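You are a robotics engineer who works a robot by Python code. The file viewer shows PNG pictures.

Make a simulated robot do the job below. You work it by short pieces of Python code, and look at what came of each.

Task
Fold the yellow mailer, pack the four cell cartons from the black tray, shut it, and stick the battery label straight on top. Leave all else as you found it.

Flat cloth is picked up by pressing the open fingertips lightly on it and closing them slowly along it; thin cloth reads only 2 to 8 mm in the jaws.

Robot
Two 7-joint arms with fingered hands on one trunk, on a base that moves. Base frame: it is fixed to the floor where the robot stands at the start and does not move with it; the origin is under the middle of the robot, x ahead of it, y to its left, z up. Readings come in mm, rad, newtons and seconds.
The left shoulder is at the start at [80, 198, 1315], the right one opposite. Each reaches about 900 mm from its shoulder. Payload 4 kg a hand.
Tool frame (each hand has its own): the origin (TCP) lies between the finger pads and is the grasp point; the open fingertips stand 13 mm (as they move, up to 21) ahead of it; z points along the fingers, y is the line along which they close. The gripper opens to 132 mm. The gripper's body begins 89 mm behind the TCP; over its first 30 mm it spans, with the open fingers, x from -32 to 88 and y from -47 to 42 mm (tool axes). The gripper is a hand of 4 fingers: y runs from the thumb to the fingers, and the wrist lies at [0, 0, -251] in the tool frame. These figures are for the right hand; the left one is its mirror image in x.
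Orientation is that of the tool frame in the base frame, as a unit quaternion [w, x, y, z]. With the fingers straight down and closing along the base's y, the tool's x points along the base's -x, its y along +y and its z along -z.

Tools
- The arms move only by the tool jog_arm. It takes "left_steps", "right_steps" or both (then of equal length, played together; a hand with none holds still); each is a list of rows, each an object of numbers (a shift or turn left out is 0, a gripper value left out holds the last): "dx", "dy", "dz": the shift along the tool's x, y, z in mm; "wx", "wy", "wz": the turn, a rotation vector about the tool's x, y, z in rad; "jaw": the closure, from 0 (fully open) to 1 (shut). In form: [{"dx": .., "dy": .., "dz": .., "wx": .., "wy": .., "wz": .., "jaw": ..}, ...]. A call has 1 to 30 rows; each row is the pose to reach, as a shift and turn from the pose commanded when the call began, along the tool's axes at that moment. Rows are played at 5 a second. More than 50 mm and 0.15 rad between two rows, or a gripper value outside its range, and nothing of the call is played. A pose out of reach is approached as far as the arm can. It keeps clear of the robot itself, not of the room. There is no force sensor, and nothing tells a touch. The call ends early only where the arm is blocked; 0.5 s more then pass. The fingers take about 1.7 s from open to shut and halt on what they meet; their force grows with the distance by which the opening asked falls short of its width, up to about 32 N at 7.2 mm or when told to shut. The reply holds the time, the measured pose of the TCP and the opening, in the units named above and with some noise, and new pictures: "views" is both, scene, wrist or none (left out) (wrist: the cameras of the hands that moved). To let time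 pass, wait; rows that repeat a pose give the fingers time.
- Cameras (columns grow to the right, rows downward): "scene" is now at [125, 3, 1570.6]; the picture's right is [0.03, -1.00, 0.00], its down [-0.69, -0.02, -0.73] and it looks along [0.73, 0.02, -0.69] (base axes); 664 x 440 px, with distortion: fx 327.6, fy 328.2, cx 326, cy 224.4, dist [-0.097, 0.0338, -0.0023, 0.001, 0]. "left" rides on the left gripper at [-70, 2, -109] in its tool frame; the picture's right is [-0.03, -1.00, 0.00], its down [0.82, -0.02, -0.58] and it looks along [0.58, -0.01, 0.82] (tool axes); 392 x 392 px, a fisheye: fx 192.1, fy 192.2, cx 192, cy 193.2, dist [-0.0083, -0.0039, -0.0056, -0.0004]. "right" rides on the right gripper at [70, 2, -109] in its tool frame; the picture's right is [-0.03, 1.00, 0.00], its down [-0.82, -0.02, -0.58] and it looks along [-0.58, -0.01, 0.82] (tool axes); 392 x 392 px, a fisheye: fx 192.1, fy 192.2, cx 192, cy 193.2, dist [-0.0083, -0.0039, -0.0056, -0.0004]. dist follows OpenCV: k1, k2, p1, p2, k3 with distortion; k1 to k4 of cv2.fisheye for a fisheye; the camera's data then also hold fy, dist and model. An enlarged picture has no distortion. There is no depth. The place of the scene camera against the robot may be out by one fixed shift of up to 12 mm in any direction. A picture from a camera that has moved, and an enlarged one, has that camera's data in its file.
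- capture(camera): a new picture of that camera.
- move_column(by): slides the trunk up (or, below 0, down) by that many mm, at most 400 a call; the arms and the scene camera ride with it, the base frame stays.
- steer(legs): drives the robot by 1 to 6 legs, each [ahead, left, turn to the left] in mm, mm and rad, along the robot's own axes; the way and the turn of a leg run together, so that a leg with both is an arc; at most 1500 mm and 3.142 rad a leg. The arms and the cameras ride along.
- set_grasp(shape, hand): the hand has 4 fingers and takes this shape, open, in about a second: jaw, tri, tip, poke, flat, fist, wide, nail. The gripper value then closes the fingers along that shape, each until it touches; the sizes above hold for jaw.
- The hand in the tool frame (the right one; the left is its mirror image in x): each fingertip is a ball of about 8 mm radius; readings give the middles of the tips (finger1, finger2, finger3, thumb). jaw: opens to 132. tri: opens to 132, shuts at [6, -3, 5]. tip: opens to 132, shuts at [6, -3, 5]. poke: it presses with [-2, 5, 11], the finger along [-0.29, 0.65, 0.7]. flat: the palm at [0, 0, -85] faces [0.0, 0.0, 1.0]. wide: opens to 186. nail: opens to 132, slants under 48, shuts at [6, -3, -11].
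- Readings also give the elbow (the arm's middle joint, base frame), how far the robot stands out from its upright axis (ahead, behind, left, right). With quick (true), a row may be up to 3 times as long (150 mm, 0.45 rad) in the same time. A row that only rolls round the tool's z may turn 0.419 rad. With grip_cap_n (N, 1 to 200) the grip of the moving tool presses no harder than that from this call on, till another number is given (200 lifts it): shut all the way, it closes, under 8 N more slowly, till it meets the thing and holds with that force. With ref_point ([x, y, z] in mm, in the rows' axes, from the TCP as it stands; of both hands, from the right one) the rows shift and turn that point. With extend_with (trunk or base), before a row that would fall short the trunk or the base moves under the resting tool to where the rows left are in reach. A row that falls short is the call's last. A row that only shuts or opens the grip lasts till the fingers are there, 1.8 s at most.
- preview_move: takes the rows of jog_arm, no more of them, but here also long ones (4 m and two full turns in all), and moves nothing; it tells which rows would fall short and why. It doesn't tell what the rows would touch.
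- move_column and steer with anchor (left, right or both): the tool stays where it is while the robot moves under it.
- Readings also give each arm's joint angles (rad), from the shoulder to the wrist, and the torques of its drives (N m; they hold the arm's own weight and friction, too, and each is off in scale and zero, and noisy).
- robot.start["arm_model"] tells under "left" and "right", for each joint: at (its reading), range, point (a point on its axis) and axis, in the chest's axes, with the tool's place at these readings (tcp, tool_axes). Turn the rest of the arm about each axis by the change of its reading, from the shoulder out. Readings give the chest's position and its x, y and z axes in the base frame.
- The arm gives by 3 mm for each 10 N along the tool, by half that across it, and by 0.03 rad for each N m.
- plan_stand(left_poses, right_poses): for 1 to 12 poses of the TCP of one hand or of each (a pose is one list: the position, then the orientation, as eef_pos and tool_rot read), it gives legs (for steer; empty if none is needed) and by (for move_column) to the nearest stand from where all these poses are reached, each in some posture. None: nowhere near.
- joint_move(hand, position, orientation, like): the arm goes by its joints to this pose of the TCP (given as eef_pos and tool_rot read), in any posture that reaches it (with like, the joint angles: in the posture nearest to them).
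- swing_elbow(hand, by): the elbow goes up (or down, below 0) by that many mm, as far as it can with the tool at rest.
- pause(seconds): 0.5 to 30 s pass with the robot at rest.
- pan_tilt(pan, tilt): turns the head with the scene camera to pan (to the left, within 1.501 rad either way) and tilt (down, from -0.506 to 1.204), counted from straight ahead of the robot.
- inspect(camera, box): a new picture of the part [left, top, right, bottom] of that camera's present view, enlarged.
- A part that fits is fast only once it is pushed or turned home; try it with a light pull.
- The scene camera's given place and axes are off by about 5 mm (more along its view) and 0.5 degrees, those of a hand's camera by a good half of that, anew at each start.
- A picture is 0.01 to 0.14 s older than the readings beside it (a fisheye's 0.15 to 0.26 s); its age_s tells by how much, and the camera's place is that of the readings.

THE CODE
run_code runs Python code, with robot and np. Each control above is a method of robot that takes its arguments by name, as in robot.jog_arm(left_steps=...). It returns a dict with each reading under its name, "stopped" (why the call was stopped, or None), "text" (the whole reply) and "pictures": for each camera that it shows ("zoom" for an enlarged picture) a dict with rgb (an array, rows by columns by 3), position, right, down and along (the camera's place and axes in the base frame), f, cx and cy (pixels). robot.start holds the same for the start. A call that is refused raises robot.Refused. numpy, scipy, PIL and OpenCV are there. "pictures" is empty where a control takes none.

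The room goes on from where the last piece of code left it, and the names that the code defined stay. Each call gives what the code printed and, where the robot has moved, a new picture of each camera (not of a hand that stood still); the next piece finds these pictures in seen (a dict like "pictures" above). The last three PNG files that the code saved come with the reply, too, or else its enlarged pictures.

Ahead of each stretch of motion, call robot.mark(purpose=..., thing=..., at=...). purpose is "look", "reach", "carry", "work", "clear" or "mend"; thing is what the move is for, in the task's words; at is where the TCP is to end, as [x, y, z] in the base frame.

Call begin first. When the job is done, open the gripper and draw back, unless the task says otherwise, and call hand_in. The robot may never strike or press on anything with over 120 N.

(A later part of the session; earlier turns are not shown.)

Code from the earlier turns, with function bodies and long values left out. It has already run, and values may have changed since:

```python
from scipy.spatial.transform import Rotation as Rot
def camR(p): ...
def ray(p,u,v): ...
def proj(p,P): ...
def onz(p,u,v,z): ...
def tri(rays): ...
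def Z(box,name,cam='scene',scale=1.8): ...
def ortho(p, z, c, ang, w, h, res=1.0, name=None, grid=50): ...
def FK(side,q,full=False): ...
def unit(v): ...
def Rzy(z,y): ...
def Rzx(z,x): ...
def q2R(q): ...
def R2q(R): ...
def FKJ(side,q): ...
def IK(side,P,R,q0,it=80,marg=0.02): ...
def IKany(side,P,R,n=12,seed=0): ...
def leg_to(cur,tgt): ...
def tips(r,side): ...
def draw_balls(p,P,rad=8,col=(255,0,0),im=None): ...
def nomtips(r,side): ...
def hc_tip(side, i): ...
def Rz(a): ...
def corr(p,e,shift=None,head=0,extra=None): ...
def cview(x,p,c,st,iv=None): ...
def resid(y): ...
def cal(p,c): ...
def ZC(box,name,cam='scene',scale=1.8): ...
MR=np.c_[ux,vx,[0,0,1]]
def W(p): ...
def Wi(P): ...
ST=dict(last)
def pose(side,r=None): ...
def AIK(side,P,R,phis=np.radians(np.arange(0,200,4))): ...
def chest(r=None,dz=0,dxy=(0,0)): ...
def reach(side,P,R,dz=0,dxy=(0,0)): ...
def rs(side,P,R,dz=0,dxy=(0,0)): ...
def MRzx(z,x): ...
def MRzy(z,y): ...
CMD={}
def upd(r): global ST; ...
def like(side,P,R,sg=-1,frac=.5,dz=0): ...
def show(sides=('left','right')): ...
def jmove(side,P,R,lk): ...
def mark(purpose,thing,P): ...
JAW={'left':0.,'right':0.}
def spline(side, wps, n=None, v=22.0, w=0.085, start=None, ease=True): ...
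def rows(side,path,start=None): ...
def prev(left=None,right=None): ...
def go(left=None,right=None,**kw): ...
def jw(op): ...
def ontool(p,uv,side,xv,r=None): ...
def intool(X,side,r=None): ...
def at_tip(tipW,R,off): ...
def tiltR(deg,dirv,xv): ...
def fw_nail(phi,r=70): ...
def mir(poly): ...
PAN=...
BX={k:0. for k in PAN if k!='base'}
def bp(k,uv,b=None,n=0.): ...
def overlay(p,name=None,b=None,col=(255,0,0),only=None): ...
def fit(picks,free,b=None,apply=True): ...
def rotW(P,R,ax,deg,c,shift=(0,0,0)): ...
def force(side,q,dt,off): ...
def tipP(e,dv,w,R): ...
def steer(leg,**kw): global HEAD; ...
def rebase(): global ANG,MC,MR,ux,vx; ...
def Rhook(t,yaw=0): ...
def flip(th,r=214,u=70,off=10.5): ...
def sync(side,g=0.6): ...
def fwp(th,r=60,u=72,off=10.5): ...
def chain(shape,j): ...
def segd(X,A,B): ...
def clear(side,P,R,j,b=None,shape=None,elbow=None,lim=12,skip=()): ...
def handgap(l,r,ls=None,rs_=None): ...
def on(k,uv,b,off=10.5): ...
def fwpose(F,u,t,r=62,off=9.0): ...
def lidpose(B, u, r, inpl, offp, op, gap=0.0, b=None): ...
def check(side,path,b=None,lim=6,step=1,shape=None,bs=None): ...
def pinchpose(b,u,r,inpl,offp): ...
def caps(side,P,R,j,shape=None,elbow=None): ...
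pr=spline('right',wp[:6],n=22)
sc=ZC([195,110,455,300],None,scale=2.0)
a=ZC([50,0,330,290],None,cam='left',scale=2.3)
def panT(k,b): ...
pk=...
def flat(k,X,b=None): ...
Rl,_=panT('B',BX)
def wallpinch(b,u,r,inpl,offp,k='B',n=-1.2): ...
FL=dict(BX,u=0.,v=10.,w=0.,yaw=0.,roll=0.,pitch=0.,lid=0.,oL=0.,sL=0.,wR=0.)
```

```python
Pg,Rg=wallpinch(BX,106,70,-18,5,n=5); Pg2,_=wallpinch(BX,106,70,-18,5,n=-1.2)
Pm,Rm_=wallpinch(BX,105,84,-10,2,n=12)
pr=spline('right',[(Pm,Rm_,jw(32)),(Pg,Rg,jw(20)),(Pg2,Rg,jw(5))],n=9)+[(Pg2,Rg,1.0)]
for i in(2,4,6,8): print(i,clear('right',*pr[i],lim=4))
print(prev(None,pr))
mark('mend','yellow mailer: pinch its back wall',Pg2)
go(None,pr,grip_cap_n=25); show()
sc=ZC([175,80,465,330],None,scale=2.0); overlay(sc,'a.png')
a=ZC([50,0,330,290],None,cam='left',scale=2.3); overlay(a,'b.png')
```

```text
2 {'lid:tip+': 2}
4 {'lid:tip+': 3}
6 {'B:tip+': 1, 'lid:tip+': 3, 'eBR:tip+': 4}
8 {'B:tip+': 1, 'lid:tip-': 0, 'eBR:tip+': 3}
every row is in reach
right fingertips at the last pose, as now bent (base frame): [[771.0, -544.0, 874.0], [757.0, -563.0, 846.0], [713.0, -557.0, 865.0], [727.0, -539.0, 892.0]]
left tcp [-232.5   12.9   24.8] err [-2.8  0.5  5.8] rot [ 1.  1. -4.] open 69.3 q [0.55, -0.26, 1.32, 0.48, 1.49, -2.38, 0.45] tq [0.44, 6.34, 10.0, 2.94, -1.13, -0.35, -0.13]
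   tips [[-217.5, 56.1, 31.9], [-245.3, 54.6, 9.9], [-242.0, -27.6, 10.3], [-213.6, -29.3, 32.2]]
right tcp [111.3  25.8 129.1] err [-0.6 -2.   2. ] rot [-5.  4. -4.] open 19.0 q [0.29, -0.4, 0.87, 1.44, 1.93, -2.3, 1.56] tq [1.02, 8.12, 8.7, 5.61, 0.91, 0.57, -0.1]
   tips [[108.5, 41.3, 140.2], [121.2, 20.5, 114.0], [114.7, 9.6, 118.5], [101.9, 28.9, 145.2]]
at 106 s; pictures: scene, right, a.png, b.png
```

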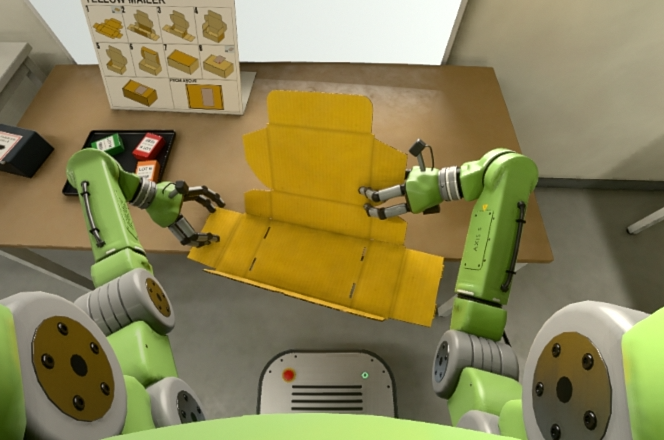

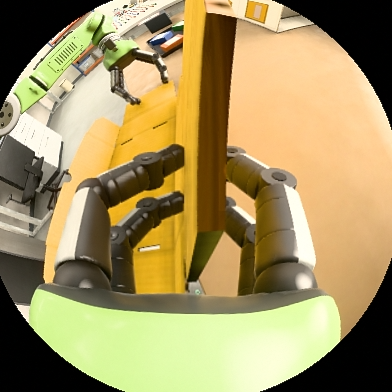

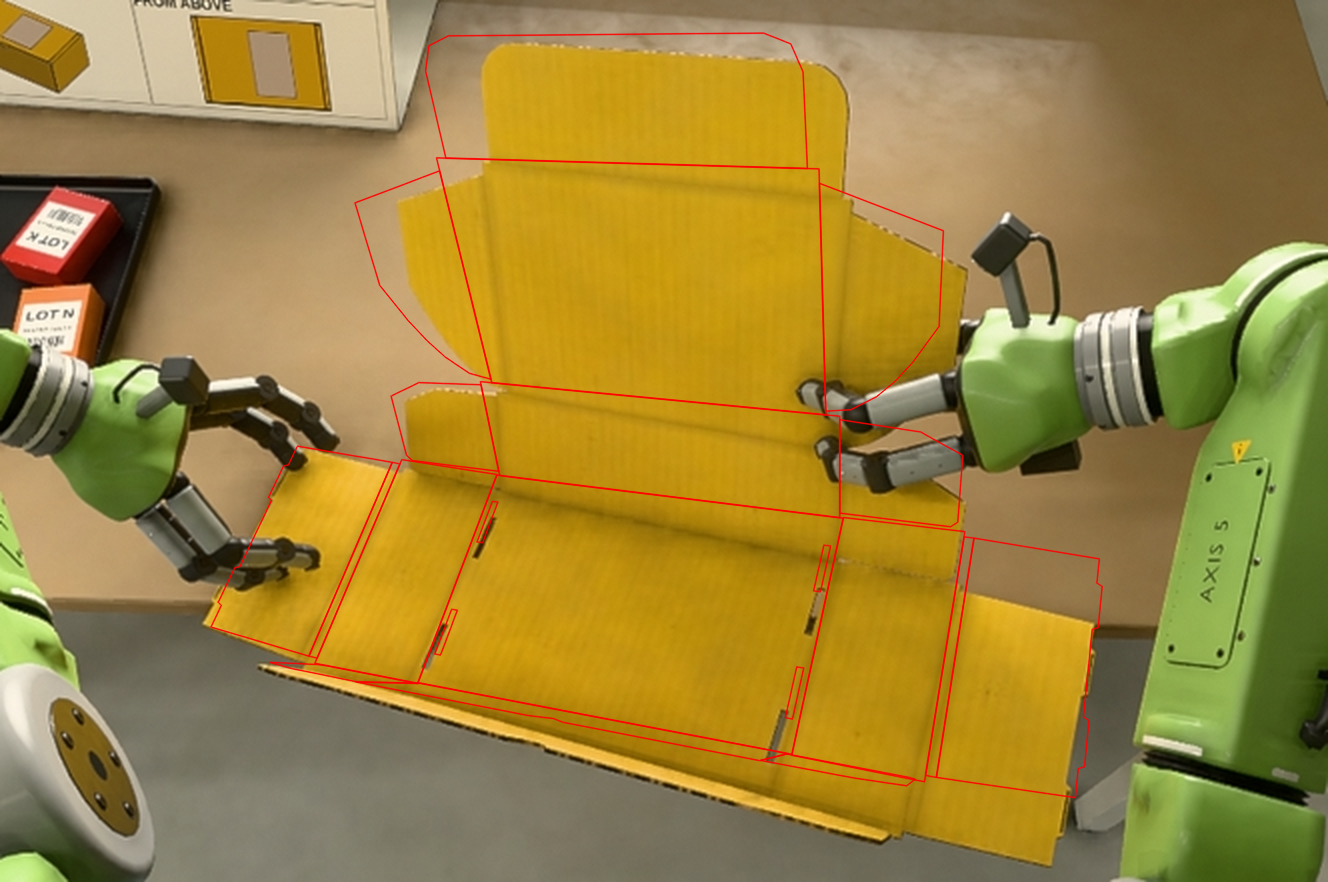

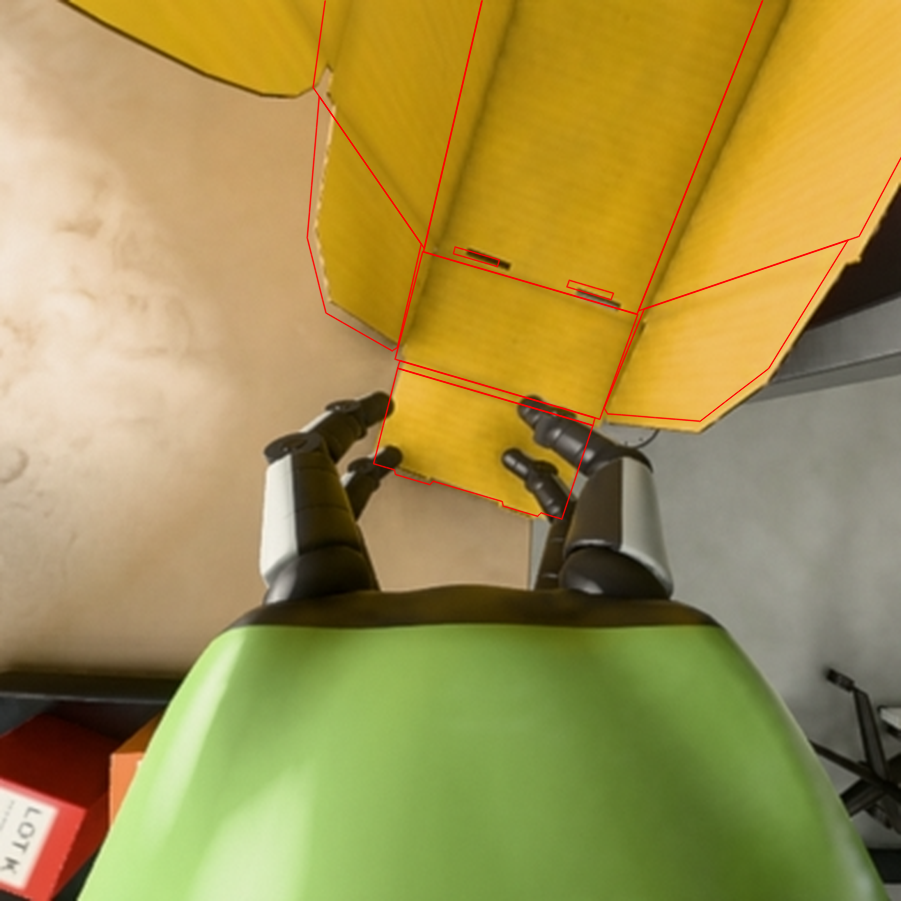

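```python
pk=[(sc,'base',(-114.4,56.2),(493,517)),(sc,'base',(-114.4,24.8),(475,557)),(sc,'base',(-114.4,-24.8),(444,624)),(sc,'base',(-114.4,-56.2),(425,667)),(sc,'base',(114.4,56.2),(821,588)),(sc,'base',(114.4,24.8),(809,634)),(sc,'base',(114.4,-24.8),(784,711)),(sc,'base',(114.4,-56.2),(769,760)),
(sc,'iR',(271.7,70.7),(1095,624)),(sc,'iR',(271.7,-70.7),(1051,866)),(sc,'iL',(-271.7,-70.7),(203,624)),(sc,'wL',(-173.5,269.7),(398,201)),(sc,'wR',(173.5,269.7),(967,268)),(sc,'lid',(110,299),(853,197)),(sc,'lid',(-110,299),(483,161)),(sc,'eBL',(-190,131),(406,401)),(sc,'eFL',(-190,-131.3),(257,666)),(sc,'eFR',(190,-131.3),(890,839)),
(a,'base',(-114.4,56.2),(468,252)),(a,'base',(-114.4,24.8),(510,266)),(a,'base',(-114.4,-24.8),(578,291)),(a,'base',(-114.4,-56.2),(620,305)),(a,'eFL',(-190,-131.3),(698,433)),(a,'eBL',(-190,131),(330,302)),(a,'lid',(-110,150.5),(330,67))]
fit(pk,['u','v','w','yaw','roll','pitch','B','lid','F','oL','sL','wR']); overlay(sc,'a.png')
print(flat('lid',tips(ST,'right'))); print(ST['right_fingertips'])
print(np.round(panT('lid',BX)[0].T@MR.T@pose('right')[1],2))
ar=ZC([120,120,280,300],'b.png',cam='right',scale=2.3)
```

```text
{'u': -9.1, 'v': -74.2, 'w': 37.2, 'yaw': -16.7, 'roll': 10.9, 'pitch': -0.6, 'B': 53.9, 'lid': 6.9, 'F': 72.8, 'oL': 5.7, 'sL': 1.1, 'wR': 3.5} res [1, -1, 1, 0, 2, 0, 1, 1, 2, -1, 0, -1, 3, -1, 2, 2, 1, -2, 2, 0, 0, 0, -1, -3, 1, 1, 0, 0, -1, -2, -1, -3, 2, -4, -6, 1, 1, 0, 2, 2, 1, 2, 1, 4, 2, 0, 0, 1, 1, 1]
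[[ 97.5 185.   -9.6]
 [110.4 151.7  -9.3]
 [108.2 150.2   3.9]
 [ 95.8 183.3   5. ]]
[[17.6, 7.6, -1.1], [-18.0, 5.1, -1.5], [-17.9, -8.2, 0.3], [17.5, -7.2, 0.3]]
[[-0.3  0.  -0.9]
 [ 0.9  0.1 -0.3]
 [ 0.1 -1.  -0.1]]
at 106 s; pictures: a.png, b.png
```

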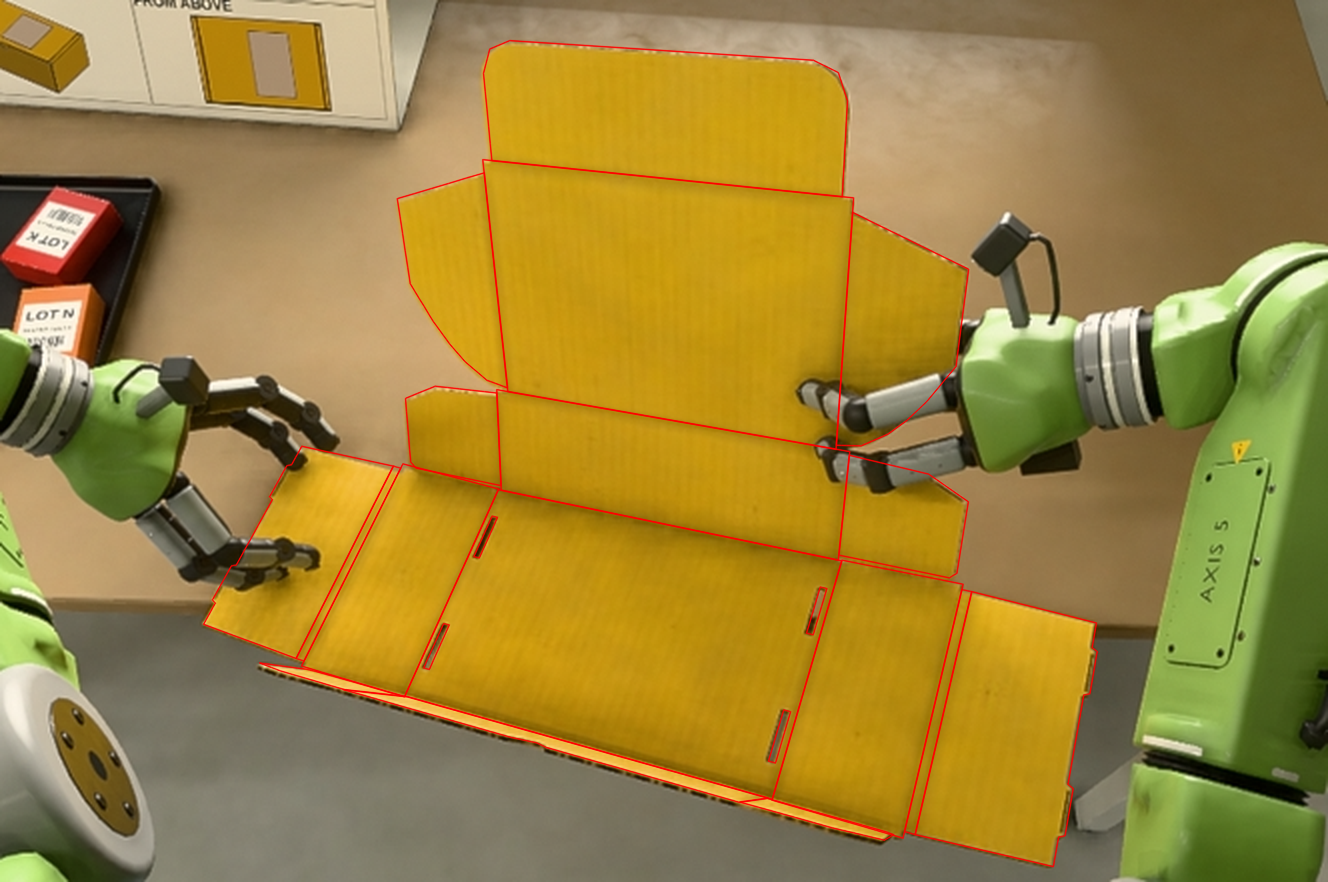

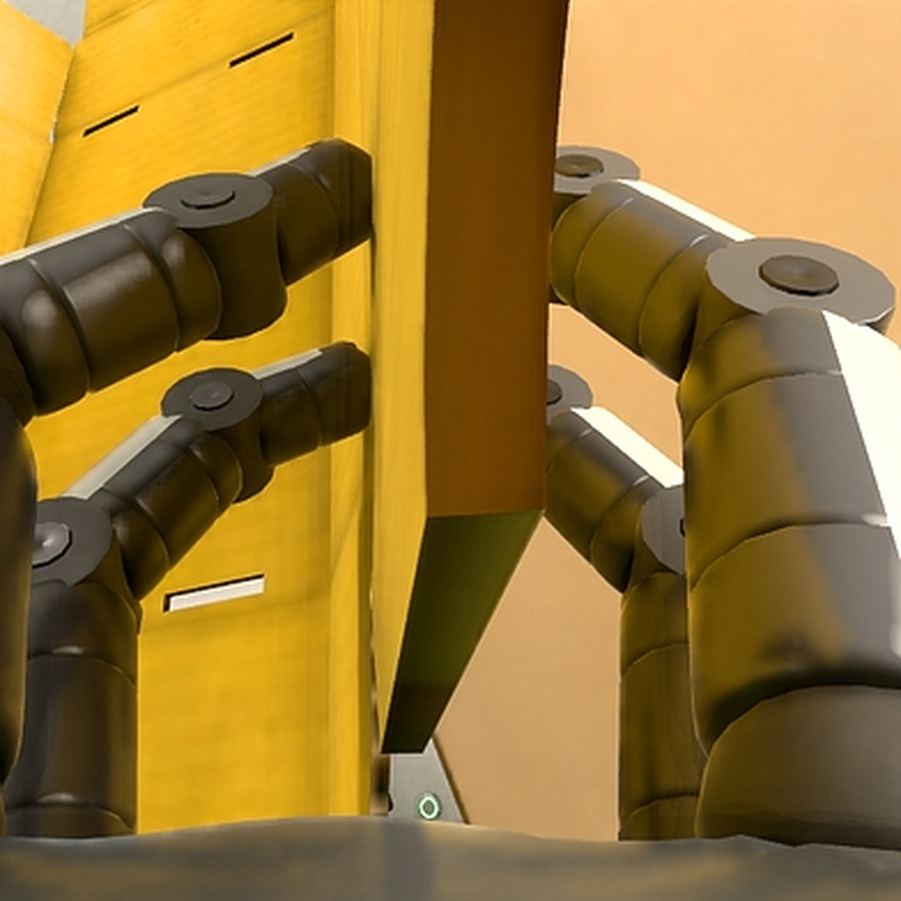

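```python
def relto(k,side,b=None):
    R,t=panT(k,b or BX); P,Rt=pose(side); return R.T@(Wi(P)-t),R.T@MR.T@Rt
def fromrel(k,rel,b,dw=0.):
    R,t=panT(k,b); return W(R@rel[0]+t+[0,0,dw]),MR@R@rel[1]
sync('right',1.0)
REL=relto('lid','right'); pv=Wi(tips(ST,'left'))[2]; pb=flat('iL',tips(ST,'left'))[2]; print(pv,pb)
def st(psi,rho,B,lid):
    c=pv[:2]+Rz(np.radians(psi))[:2,:2]@np.array([-pb[0]-197*(1-np.cos(np.radians(rho))),-pb[1]])
    return dict(BX,u=c[0],v=c[1],w=197*np.sin(np.radians(rho)),yaw=psi,roll=rho,pitch=0.,B=B,lid=lid,oL=0.,sL=rho,wR=0.)
print({k:round(float(v),1) for k,v in st(-16.7,10.9,54,7).items() if k in 'uvw'})
bs=[st(-12,9.5,54,6),st(-6,7,54,4),st(-1.5,3.5,54,2),st(.8,0,55,1)]
pr=spline('right',[fromrel('lid',REL,b) for b in bs],n=12)
pl=spline('left',[(CMD['left'][0]+[0,0,2.5],)],n=2)
print(prev(None,pr),clear('right',*pr[-1],bs[-1]))
mark('mend','yellow mailer: lay it flat and square again',pr[-1][0])
go(pl,pr); show(); BX.update(bs[-1])
sc=ZC([175,80,465,330],None,scale=2.0); overlay(sc,'a.png')
a=ZC([50,0,330,290],None,cam='left',scale=2.3); overlay(a,'b.png')
```

```text
[-242.   -27.6   10.3] [-238.8  -21.9    6.7]
{'u': -10.3, 'v': -74.2, 'w': 37.3}
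every row is in reach
right fingertips at the last pose, as now bent (base frame): [[851.0, -502.0, 828.0], [837.0, -520.0, 799.0], [826.0, -522.0, 806.0], [839.0, -505.0, 834.0]] {'B:tip-': -5, 'B:mid-': 8, 'lid:tip-': -4, 'lid:mid-': 9, 'eBR:tip-': 5, 'eBR:mid-': 8, 'wR:tip-': -1, 'wR:cam': -5}
left tcp [-231.5   13.3   25.4] err [-1.8  0.8  3.9] rot [4. 1. 5.] open 71.8 q [0.55, -0.28, 1.34, 0.49, 1.49, -2.38, 0.45] tq [-0.3, 8.75, 13.47, 4.09, -0.23, -0.18, -0.11]
   tips [[-216.9, 56.6, 32.6], [-245.4, 56.9, 11.0], [-240.0, -32.7, 10.5], [-212.2, -28.8, 32.7]]
right tcp [ 98.1 131.2  72.9] err [ 0.9  1.  -0.2] rot [-5.  1. -1.] open 18.8 q [0.22, 0.47, 0.35, 0.58, 2.04, -2.34, 1.13] tq [0.61, 16.09, 9.34, 4.95, 0.86, 0.37, -0.04]
   tips [[91.7, 145.4, 83.6], [106.0, 127.4, 56.3], [104.0, 115.6, 62.4], [90.9, 133.7, 91.5]]
at 109 s; pictures: scene, right, a.png, b.png
```

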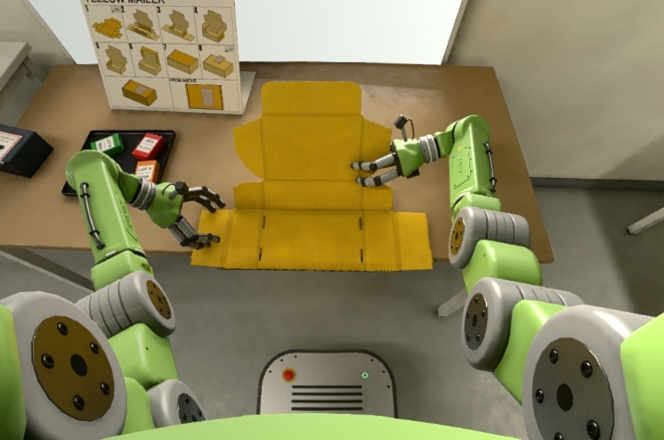

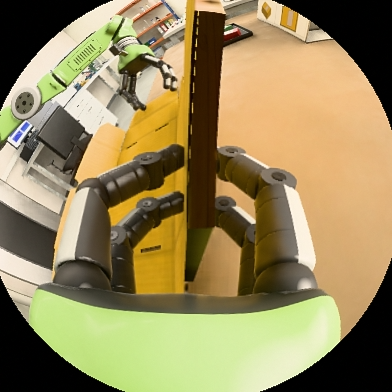

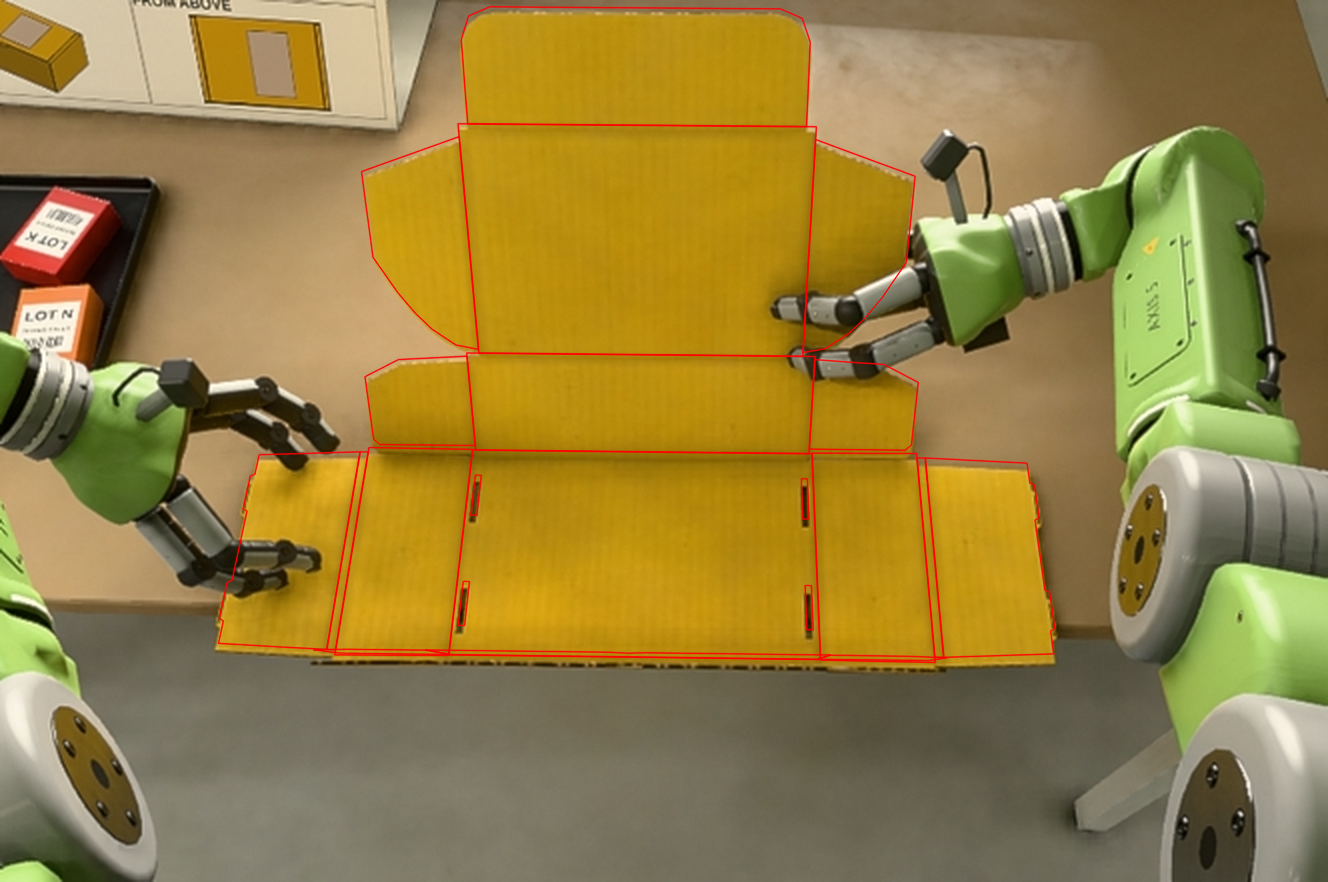

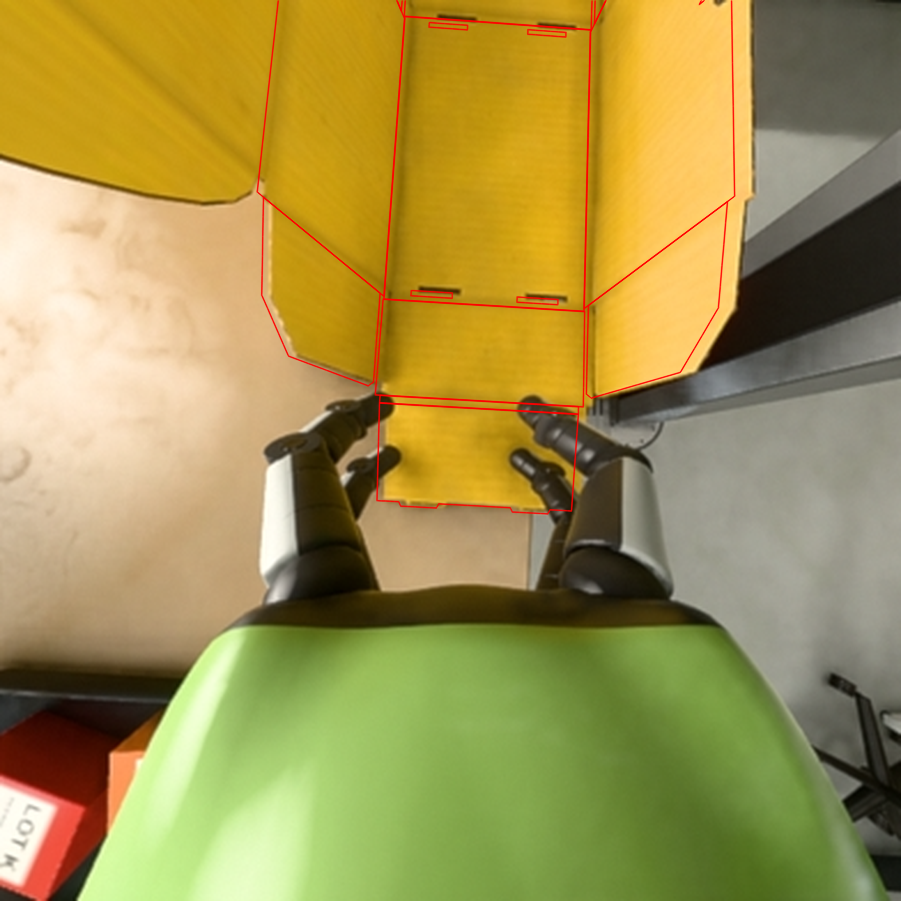

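```python
pk=[(sc,'base',(-114.4,56.2),(477,478)),(sc,'base',(-114.4,24.8),(473,521)),(sc,'base',(-114.4,-24.8),(465,588)),(sc,'base',(-114.4,-56.2),(460,633)),(sc,'base',(114.4,56.2),(805,482)),(sc,'base',(114.4,24.8),(805,526)),(sc,'base',(114.4,-24.8),(808,593)),(sc,'base',(114.4,-56.2),(809,638)),
(sc,'iR',(271.7,70.7),(1029,468)),(sc,'iR',(271.7,-70.7),(1054,663)),(sc,'iL',(-271.7,-70.7),(215,650)),(sc,'wL',(-173.5,269.7),(361,176)),(sc,'wR',(173.5,269.7),(913,181)),(sc,'lid',(110,299),(815,131)),(sc,'lid',(-110,299),(459,128)),(sc,'eBL',(-190,131),(365,380)),(sc,'eBR',(190,131),(919,386)),(sc,'eFL',(-190,-131.3),(310,663)),(sc,'eFR',(190,-131.3),(945,669)),
(a,'base',(-114.4,56.2),(419,289)),(a,'base',(-114.4,24.8),(460,292)),(a,'base',(-114.4,-24.8),(526,296)),(a,'base',(-114.4,-56.2),(567,299)),(a,'base',(114.4,56.2),(438,17)),(a,'base',(114.4,-56.2),(575,26)),(a,'eFL',(-190,-131.3),(697,373)),(a,'eBL',(-190,131),(295,349)),(a,'lid',(-110,150.5),(262,181))]
fit(pk,['u','v','w','yaw','roll','pitch','B','lid','F','oL'])
print(flat('lid',tips(ST,'right')))
REL=relto('lid','right'); print(REL[0],np.round(REL[1],2))
def stB(B,lid=0.,w=-0.5): return dict(BX,B=B,lid=lid,w=w,roll=0.,pitch=0.,oL=0.,sL=0.)
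for B in(70,95,120,140):
    P,R=fromrel('lid',REL,stB(B)); print(B,Wi(P),{k:v for k,v in clear('right',P,R,jw(2),stB(B),lim=10).items() if k[0] not in 'Blw' and k[:2]!='eB'},rs('right',P,R).split('|')[1])
```

```text
{'u': -3.1, 'v': -8.8, 'w': 2.4, 'yaw': 0.6, 'roll': 0.2, 'pitch': -0.0, 'B': 49.1, 'lid': 8.0, 'F': 70.6, 'oL': 0.3} res [0, 3, -1, 0, 0, 0, 0, 0, 0, 3, 2, 0, 1, 0, 1, 0, 1, 1, 2, -1, 0, 0, 0, -1, 2, -1, 1, -1, -1, 0, 0, 0, 0, 0, 0, -2, 3, 1, -1, 1, 0, 1, -1, 1, 0, 1, -1, 0, 1, 2, 1, -1, -1, 8, -1, -2]
[[ 96.9 186.7 -10.4]
 [110.9 153.9 -10. ]
 [108.7 152.6   3.2]
 [ 96.  186.9   3.8]]
[103.  169.9  -4.3] [[-0.3  0.  -0.9]
 [ 0.9  0.1 -0.3]
 [ 0.  -1.  -0.1]]
70 [ 98.6 104.8  85.8] {}  n5 q1 0.2 q5 1.9..2.1 q6 -2.4..-2.2 q7 0.7..1.1
95 [99.1 64.9 92.9] {}  n7 q1 0.3 q5 1.9..2.1 q6 -2.2..-2.0 q7 0.2..0.8
120 [99.5 25.8 82.5] {}  n7 q1 0.3 q5 1.9..2.0 q6 -2.1..-1.9 q7 -0.3..0.2
140 [99.8  0.  62.8] {}  n7 q1 0.4 q5 2.0..2.0 q6 -2.0..-1.9 q7 -0.8..-0.3
at 109 s; pictures: none, as the robot has not moved
```

```python
sync('right',.8)
pr=spline('right',[fromrel('lid',REL,stB(B,8,w)) for B,w in((52,.5),(65,-.3),(80,-1),(95,-1.5))],n=11)
pl=spline('left',[(CMD['left'][0]-[0,0,2.5],)],n=2)
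print(prev(None,pr))
mark('work','yellow mailer: fold the back wall up',pr[-1][0])
go(pl,pr); show(); BX.update(stB(95,8,0))
sc=ZC([175,80,465,330],None,scale=2.0); overlay(sc,'a.png')
a=ZC([50,0,330,290],None,cam='left',scale=2.3); overlay(a,'b.png')
```

```text
every row is in reach
right fingertips at the last pose, as now bent (base frame): [[773.0, -526.0, 853.0], [784.0, -537.0, 820.0], [772.0, -539.0, 816.0], [760.0, -529.0, 850.0]]
left tcp [-231.5   12.8   25.3] err [-1.8  0.4  6.3] rot [ 1.  5. -3.] open 71.8 q [0.55, -0.26, 1.33, 0.48, 1.49, -2.37, 0.45] tq [-0.04, 6.47, 10.55, 3.51, -0.91, 0.33, -0.15]
   tips [[-216.6, 56.1, 32.3], [-245.1, 56.6, 10.8], [-240.4, -33.1, 10.6], [-212.5, -29.3, 32.6]]
right tcp [99.7 62.7 94.4] err [0.6 0.7 2.3] rot [3. 2. 2.] open 18.1 q [0.28, -0.14, 0.56, 1.27, 2.0, -2.16, 0.53] tq [0.47, 8.64, 6.97, 4.73, 0.27, 0.07, -0.03]
   tips [[93.6, 64.7, 112.1], [107.4, 72.0, 80.1], [105.5, 59.4, 75.8], [92.8, 52.0, 109.1]]
at 112 s; pictures: scene, right, a.png, b.png
```

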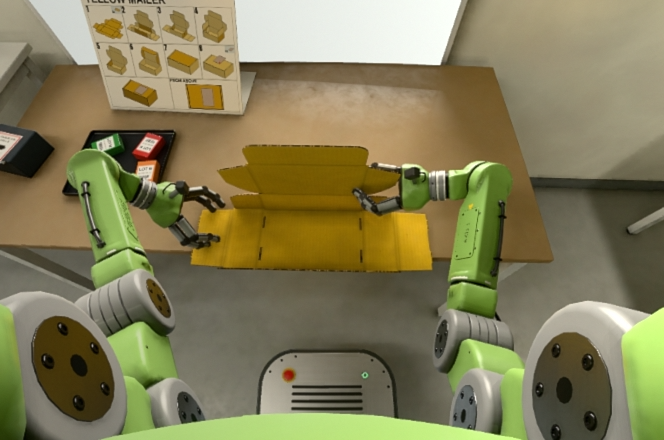

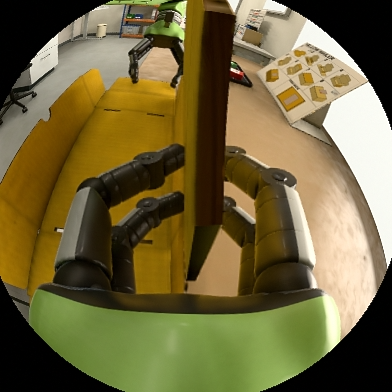

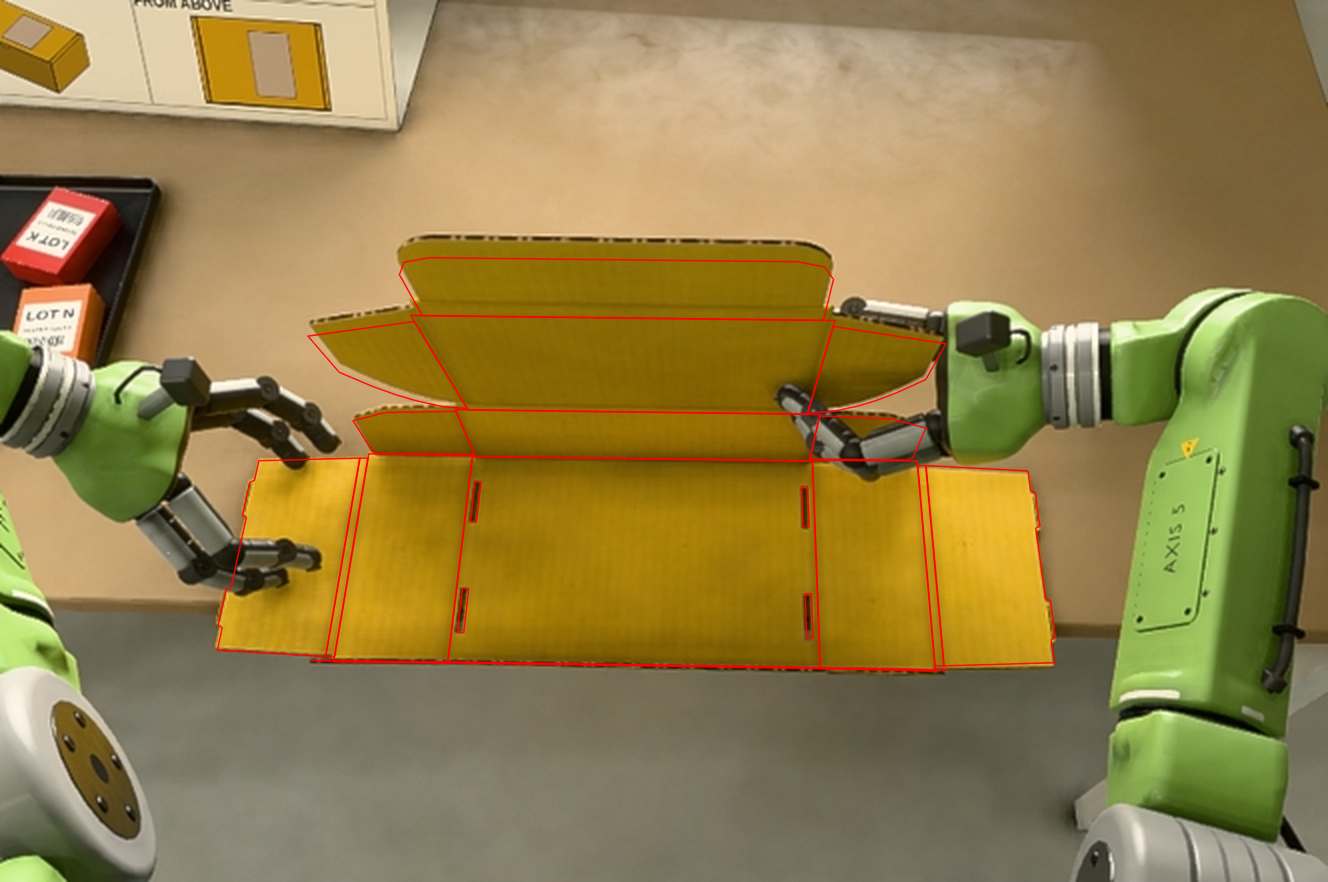

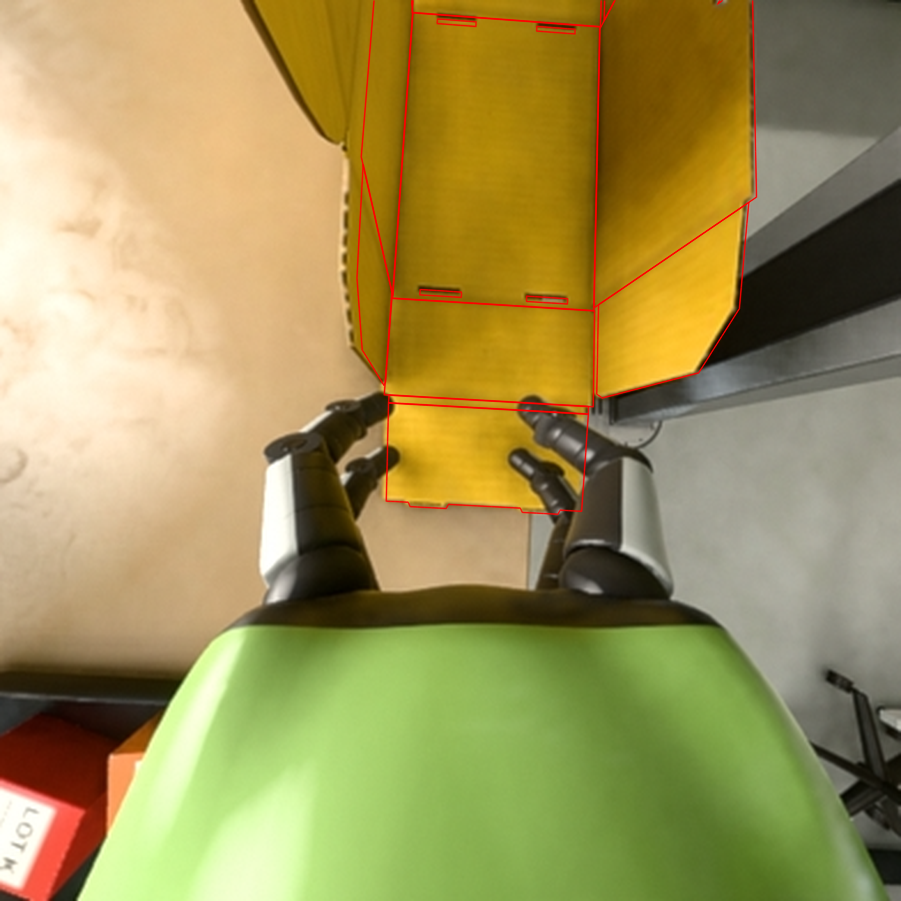

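```python
pr=spline('right',[fromrel('lid',REL,stB(B,8,w)) for B,w in((110,-1.5),(125,-1.5),(141,-1.5))],n=10)
mark('work','yellow mailer: overfold the back wall',pr[-1][0])
go(None,pr); show(); BX.update(stB(137,8,0))
sc=ZC([175,130,465,380],None,scale=2.0); overlay(sc,'a.png')
a=ZC([90,0,330,240],None,cam='left',scale=2.3); overlay(a,'b.png')
```

```text
left tcp [-231.7   12.9   25.4] err [-2.   0.4  6.4] rot [0. 3. 2.] open 71.7 q [0.55, -0.26, 1.33, 0.48, 1.49, -2.38, 0.45] tq [-0.33, 6.71, 10.2, 3.17, -0.87, 0.1, -0.21]
   tips [[-217.0, 56.2, 32.4], [-245.1, 57.6, 10.4], [-240.4, -31.6, 10.3], [-212.5, -29.2, 32.8]]
right tcp [98.8 -2.8 60.5] err [-1.   0.4  1.9] rot [ 6. -4.  3.] open 18.8 q [0.39, -0.37, 0.37, 1.49, 2.06, -1.96, -0.55] tq [0.66, 3.77, 3.28, 3.32, -0.26, -0.35, 0.01]
   tips [[92.8, -14.2, 74.3], [106.5, 14.0, 57.3], [104.5, 8.3, 45.3], [92.3, -22.6, 62.5]]
at 115 s; pictures: scene, right, a.png, b.png
```

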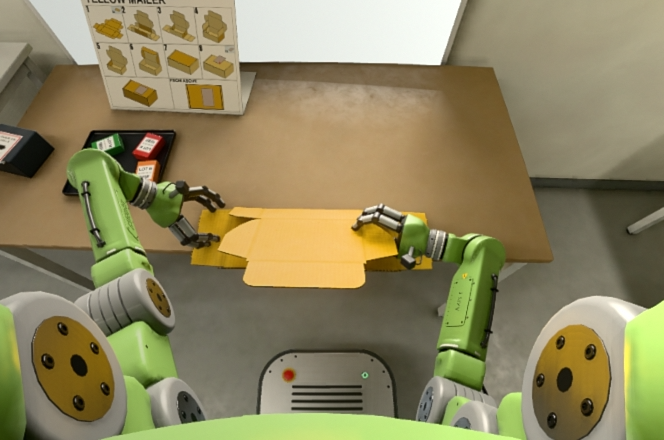

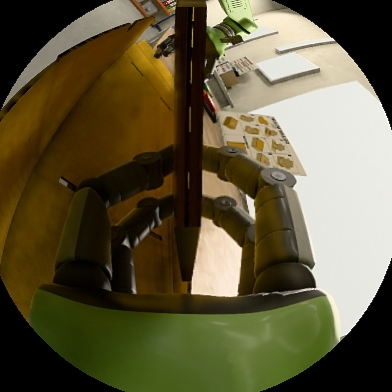

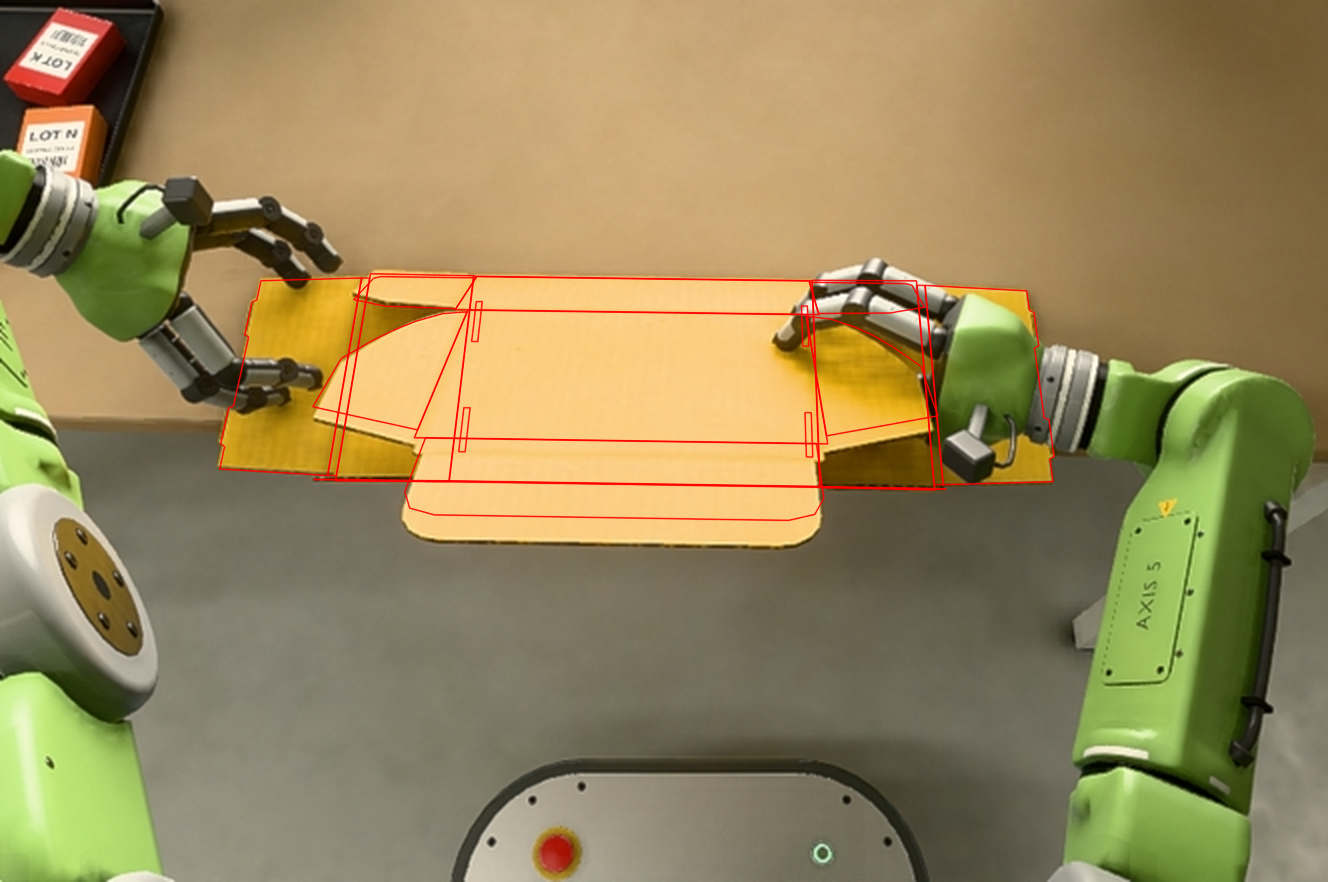

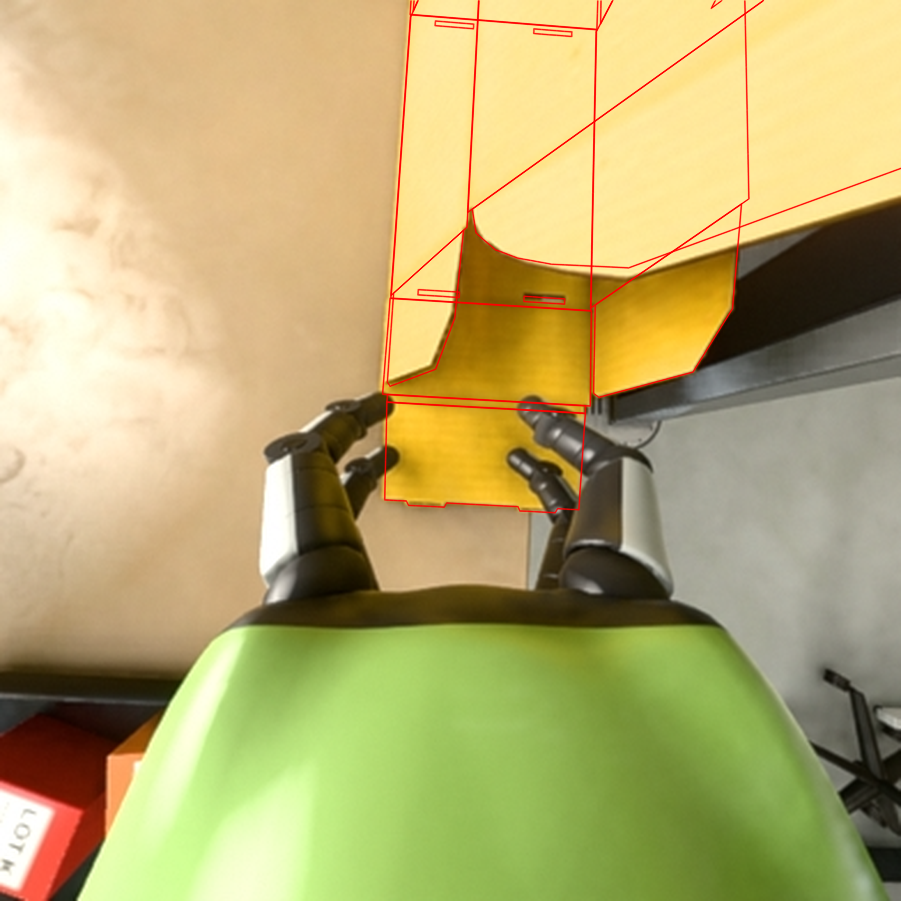

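```python
upd(robot.pause(seconds=3))
pr=spline('right',[fromrel('lid',REL,stB(B,l,w)) for B,l,w in((125,7,-.5),(105,5,0),(85,3,0),(70,2,.5))],n=12)
RL4=MRzx((.72,0,-.69),(0,0,-1)); PL4=at_tip((BX['u']-8,BX['v']+12,3.5),RL4,(18,0,5))
pl=[(*CMD['left'],JAW['left'])]*10+spline('left',[(CMD['left'][0]+[0,0,26],),(PL4+MR@[-40,0,32],RL4),(PL4+[0,0,14],),(PL4,)],n=13)
for i in range(10,len(pl)): 
    c=clear('left',*pl[i],stB(70),lim=10)
    if c: print(i,c)
print(prev(pl,pr))
mark('work','yellow mailer: let the back wall stand, hold the base',pr[-1][0])
go(pl,pr); show(); BX.update(stB(69,1,0))
sc=ZC([175,80,465,330],None,scale=2.0); overlay(sc,'a.png')
```

```text
22 {'base:tip-': -4, 'base:mid+': 8, 'B:mid+': 9, 'table:tip+': -2}
every row is in reach
left fingertips at the last pose, as now bent (base frame): [[732.0, -454.0, 773.0], [725.0, -431.0, 746.0], [643.0, -454.0, 747.0], [649.0, -478.0, 773.0]] || every row is in reach
right fingertips at the last pose, as now bent (base frame): [[822.0, -511.0, 845.0], [816.0, -527.0, 813.0], [803.0, -529.0, 816.0], [809.0, -515.0, 848.0]]
left tcp [-2.1  2.1 25.7] err [ 0.2 -1.1  5.7] rot [ 5. -3. -6.] open 71.4 q [0.05, -0.61, 1.43, 0.7, 1.44, -1.94, 0.54] tq [0.58, 3.8, 9.44, 2.35, -1.5, -0.76, -0.08]
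   tips [[13.9, 44.5, 35.2], [-10.0, 46.2, 8.9], [-10.3, -42.6, 8.9], [13.6, -41.0, 35.2]]
right tcp [ 99.2 104.7  88.9] err [0.6 0.6 1.7] rot [-1. -1. -4.] open 18.9 q [0.23, 0.17, 0.56, 0.84, 2.06, -2.32, 1.03] tq [0.85, 12.27, 7.29, 3.88, -0.38, -0.34, -0.05]
   tips [[92.5, 115.0, 102.9], [107.1, 105.2, 71.9], [105.1, 92.3, 74.8], [92.8, 101.8, 106.6]]
at 123 s; pictures: scene, right, left, a.png
```

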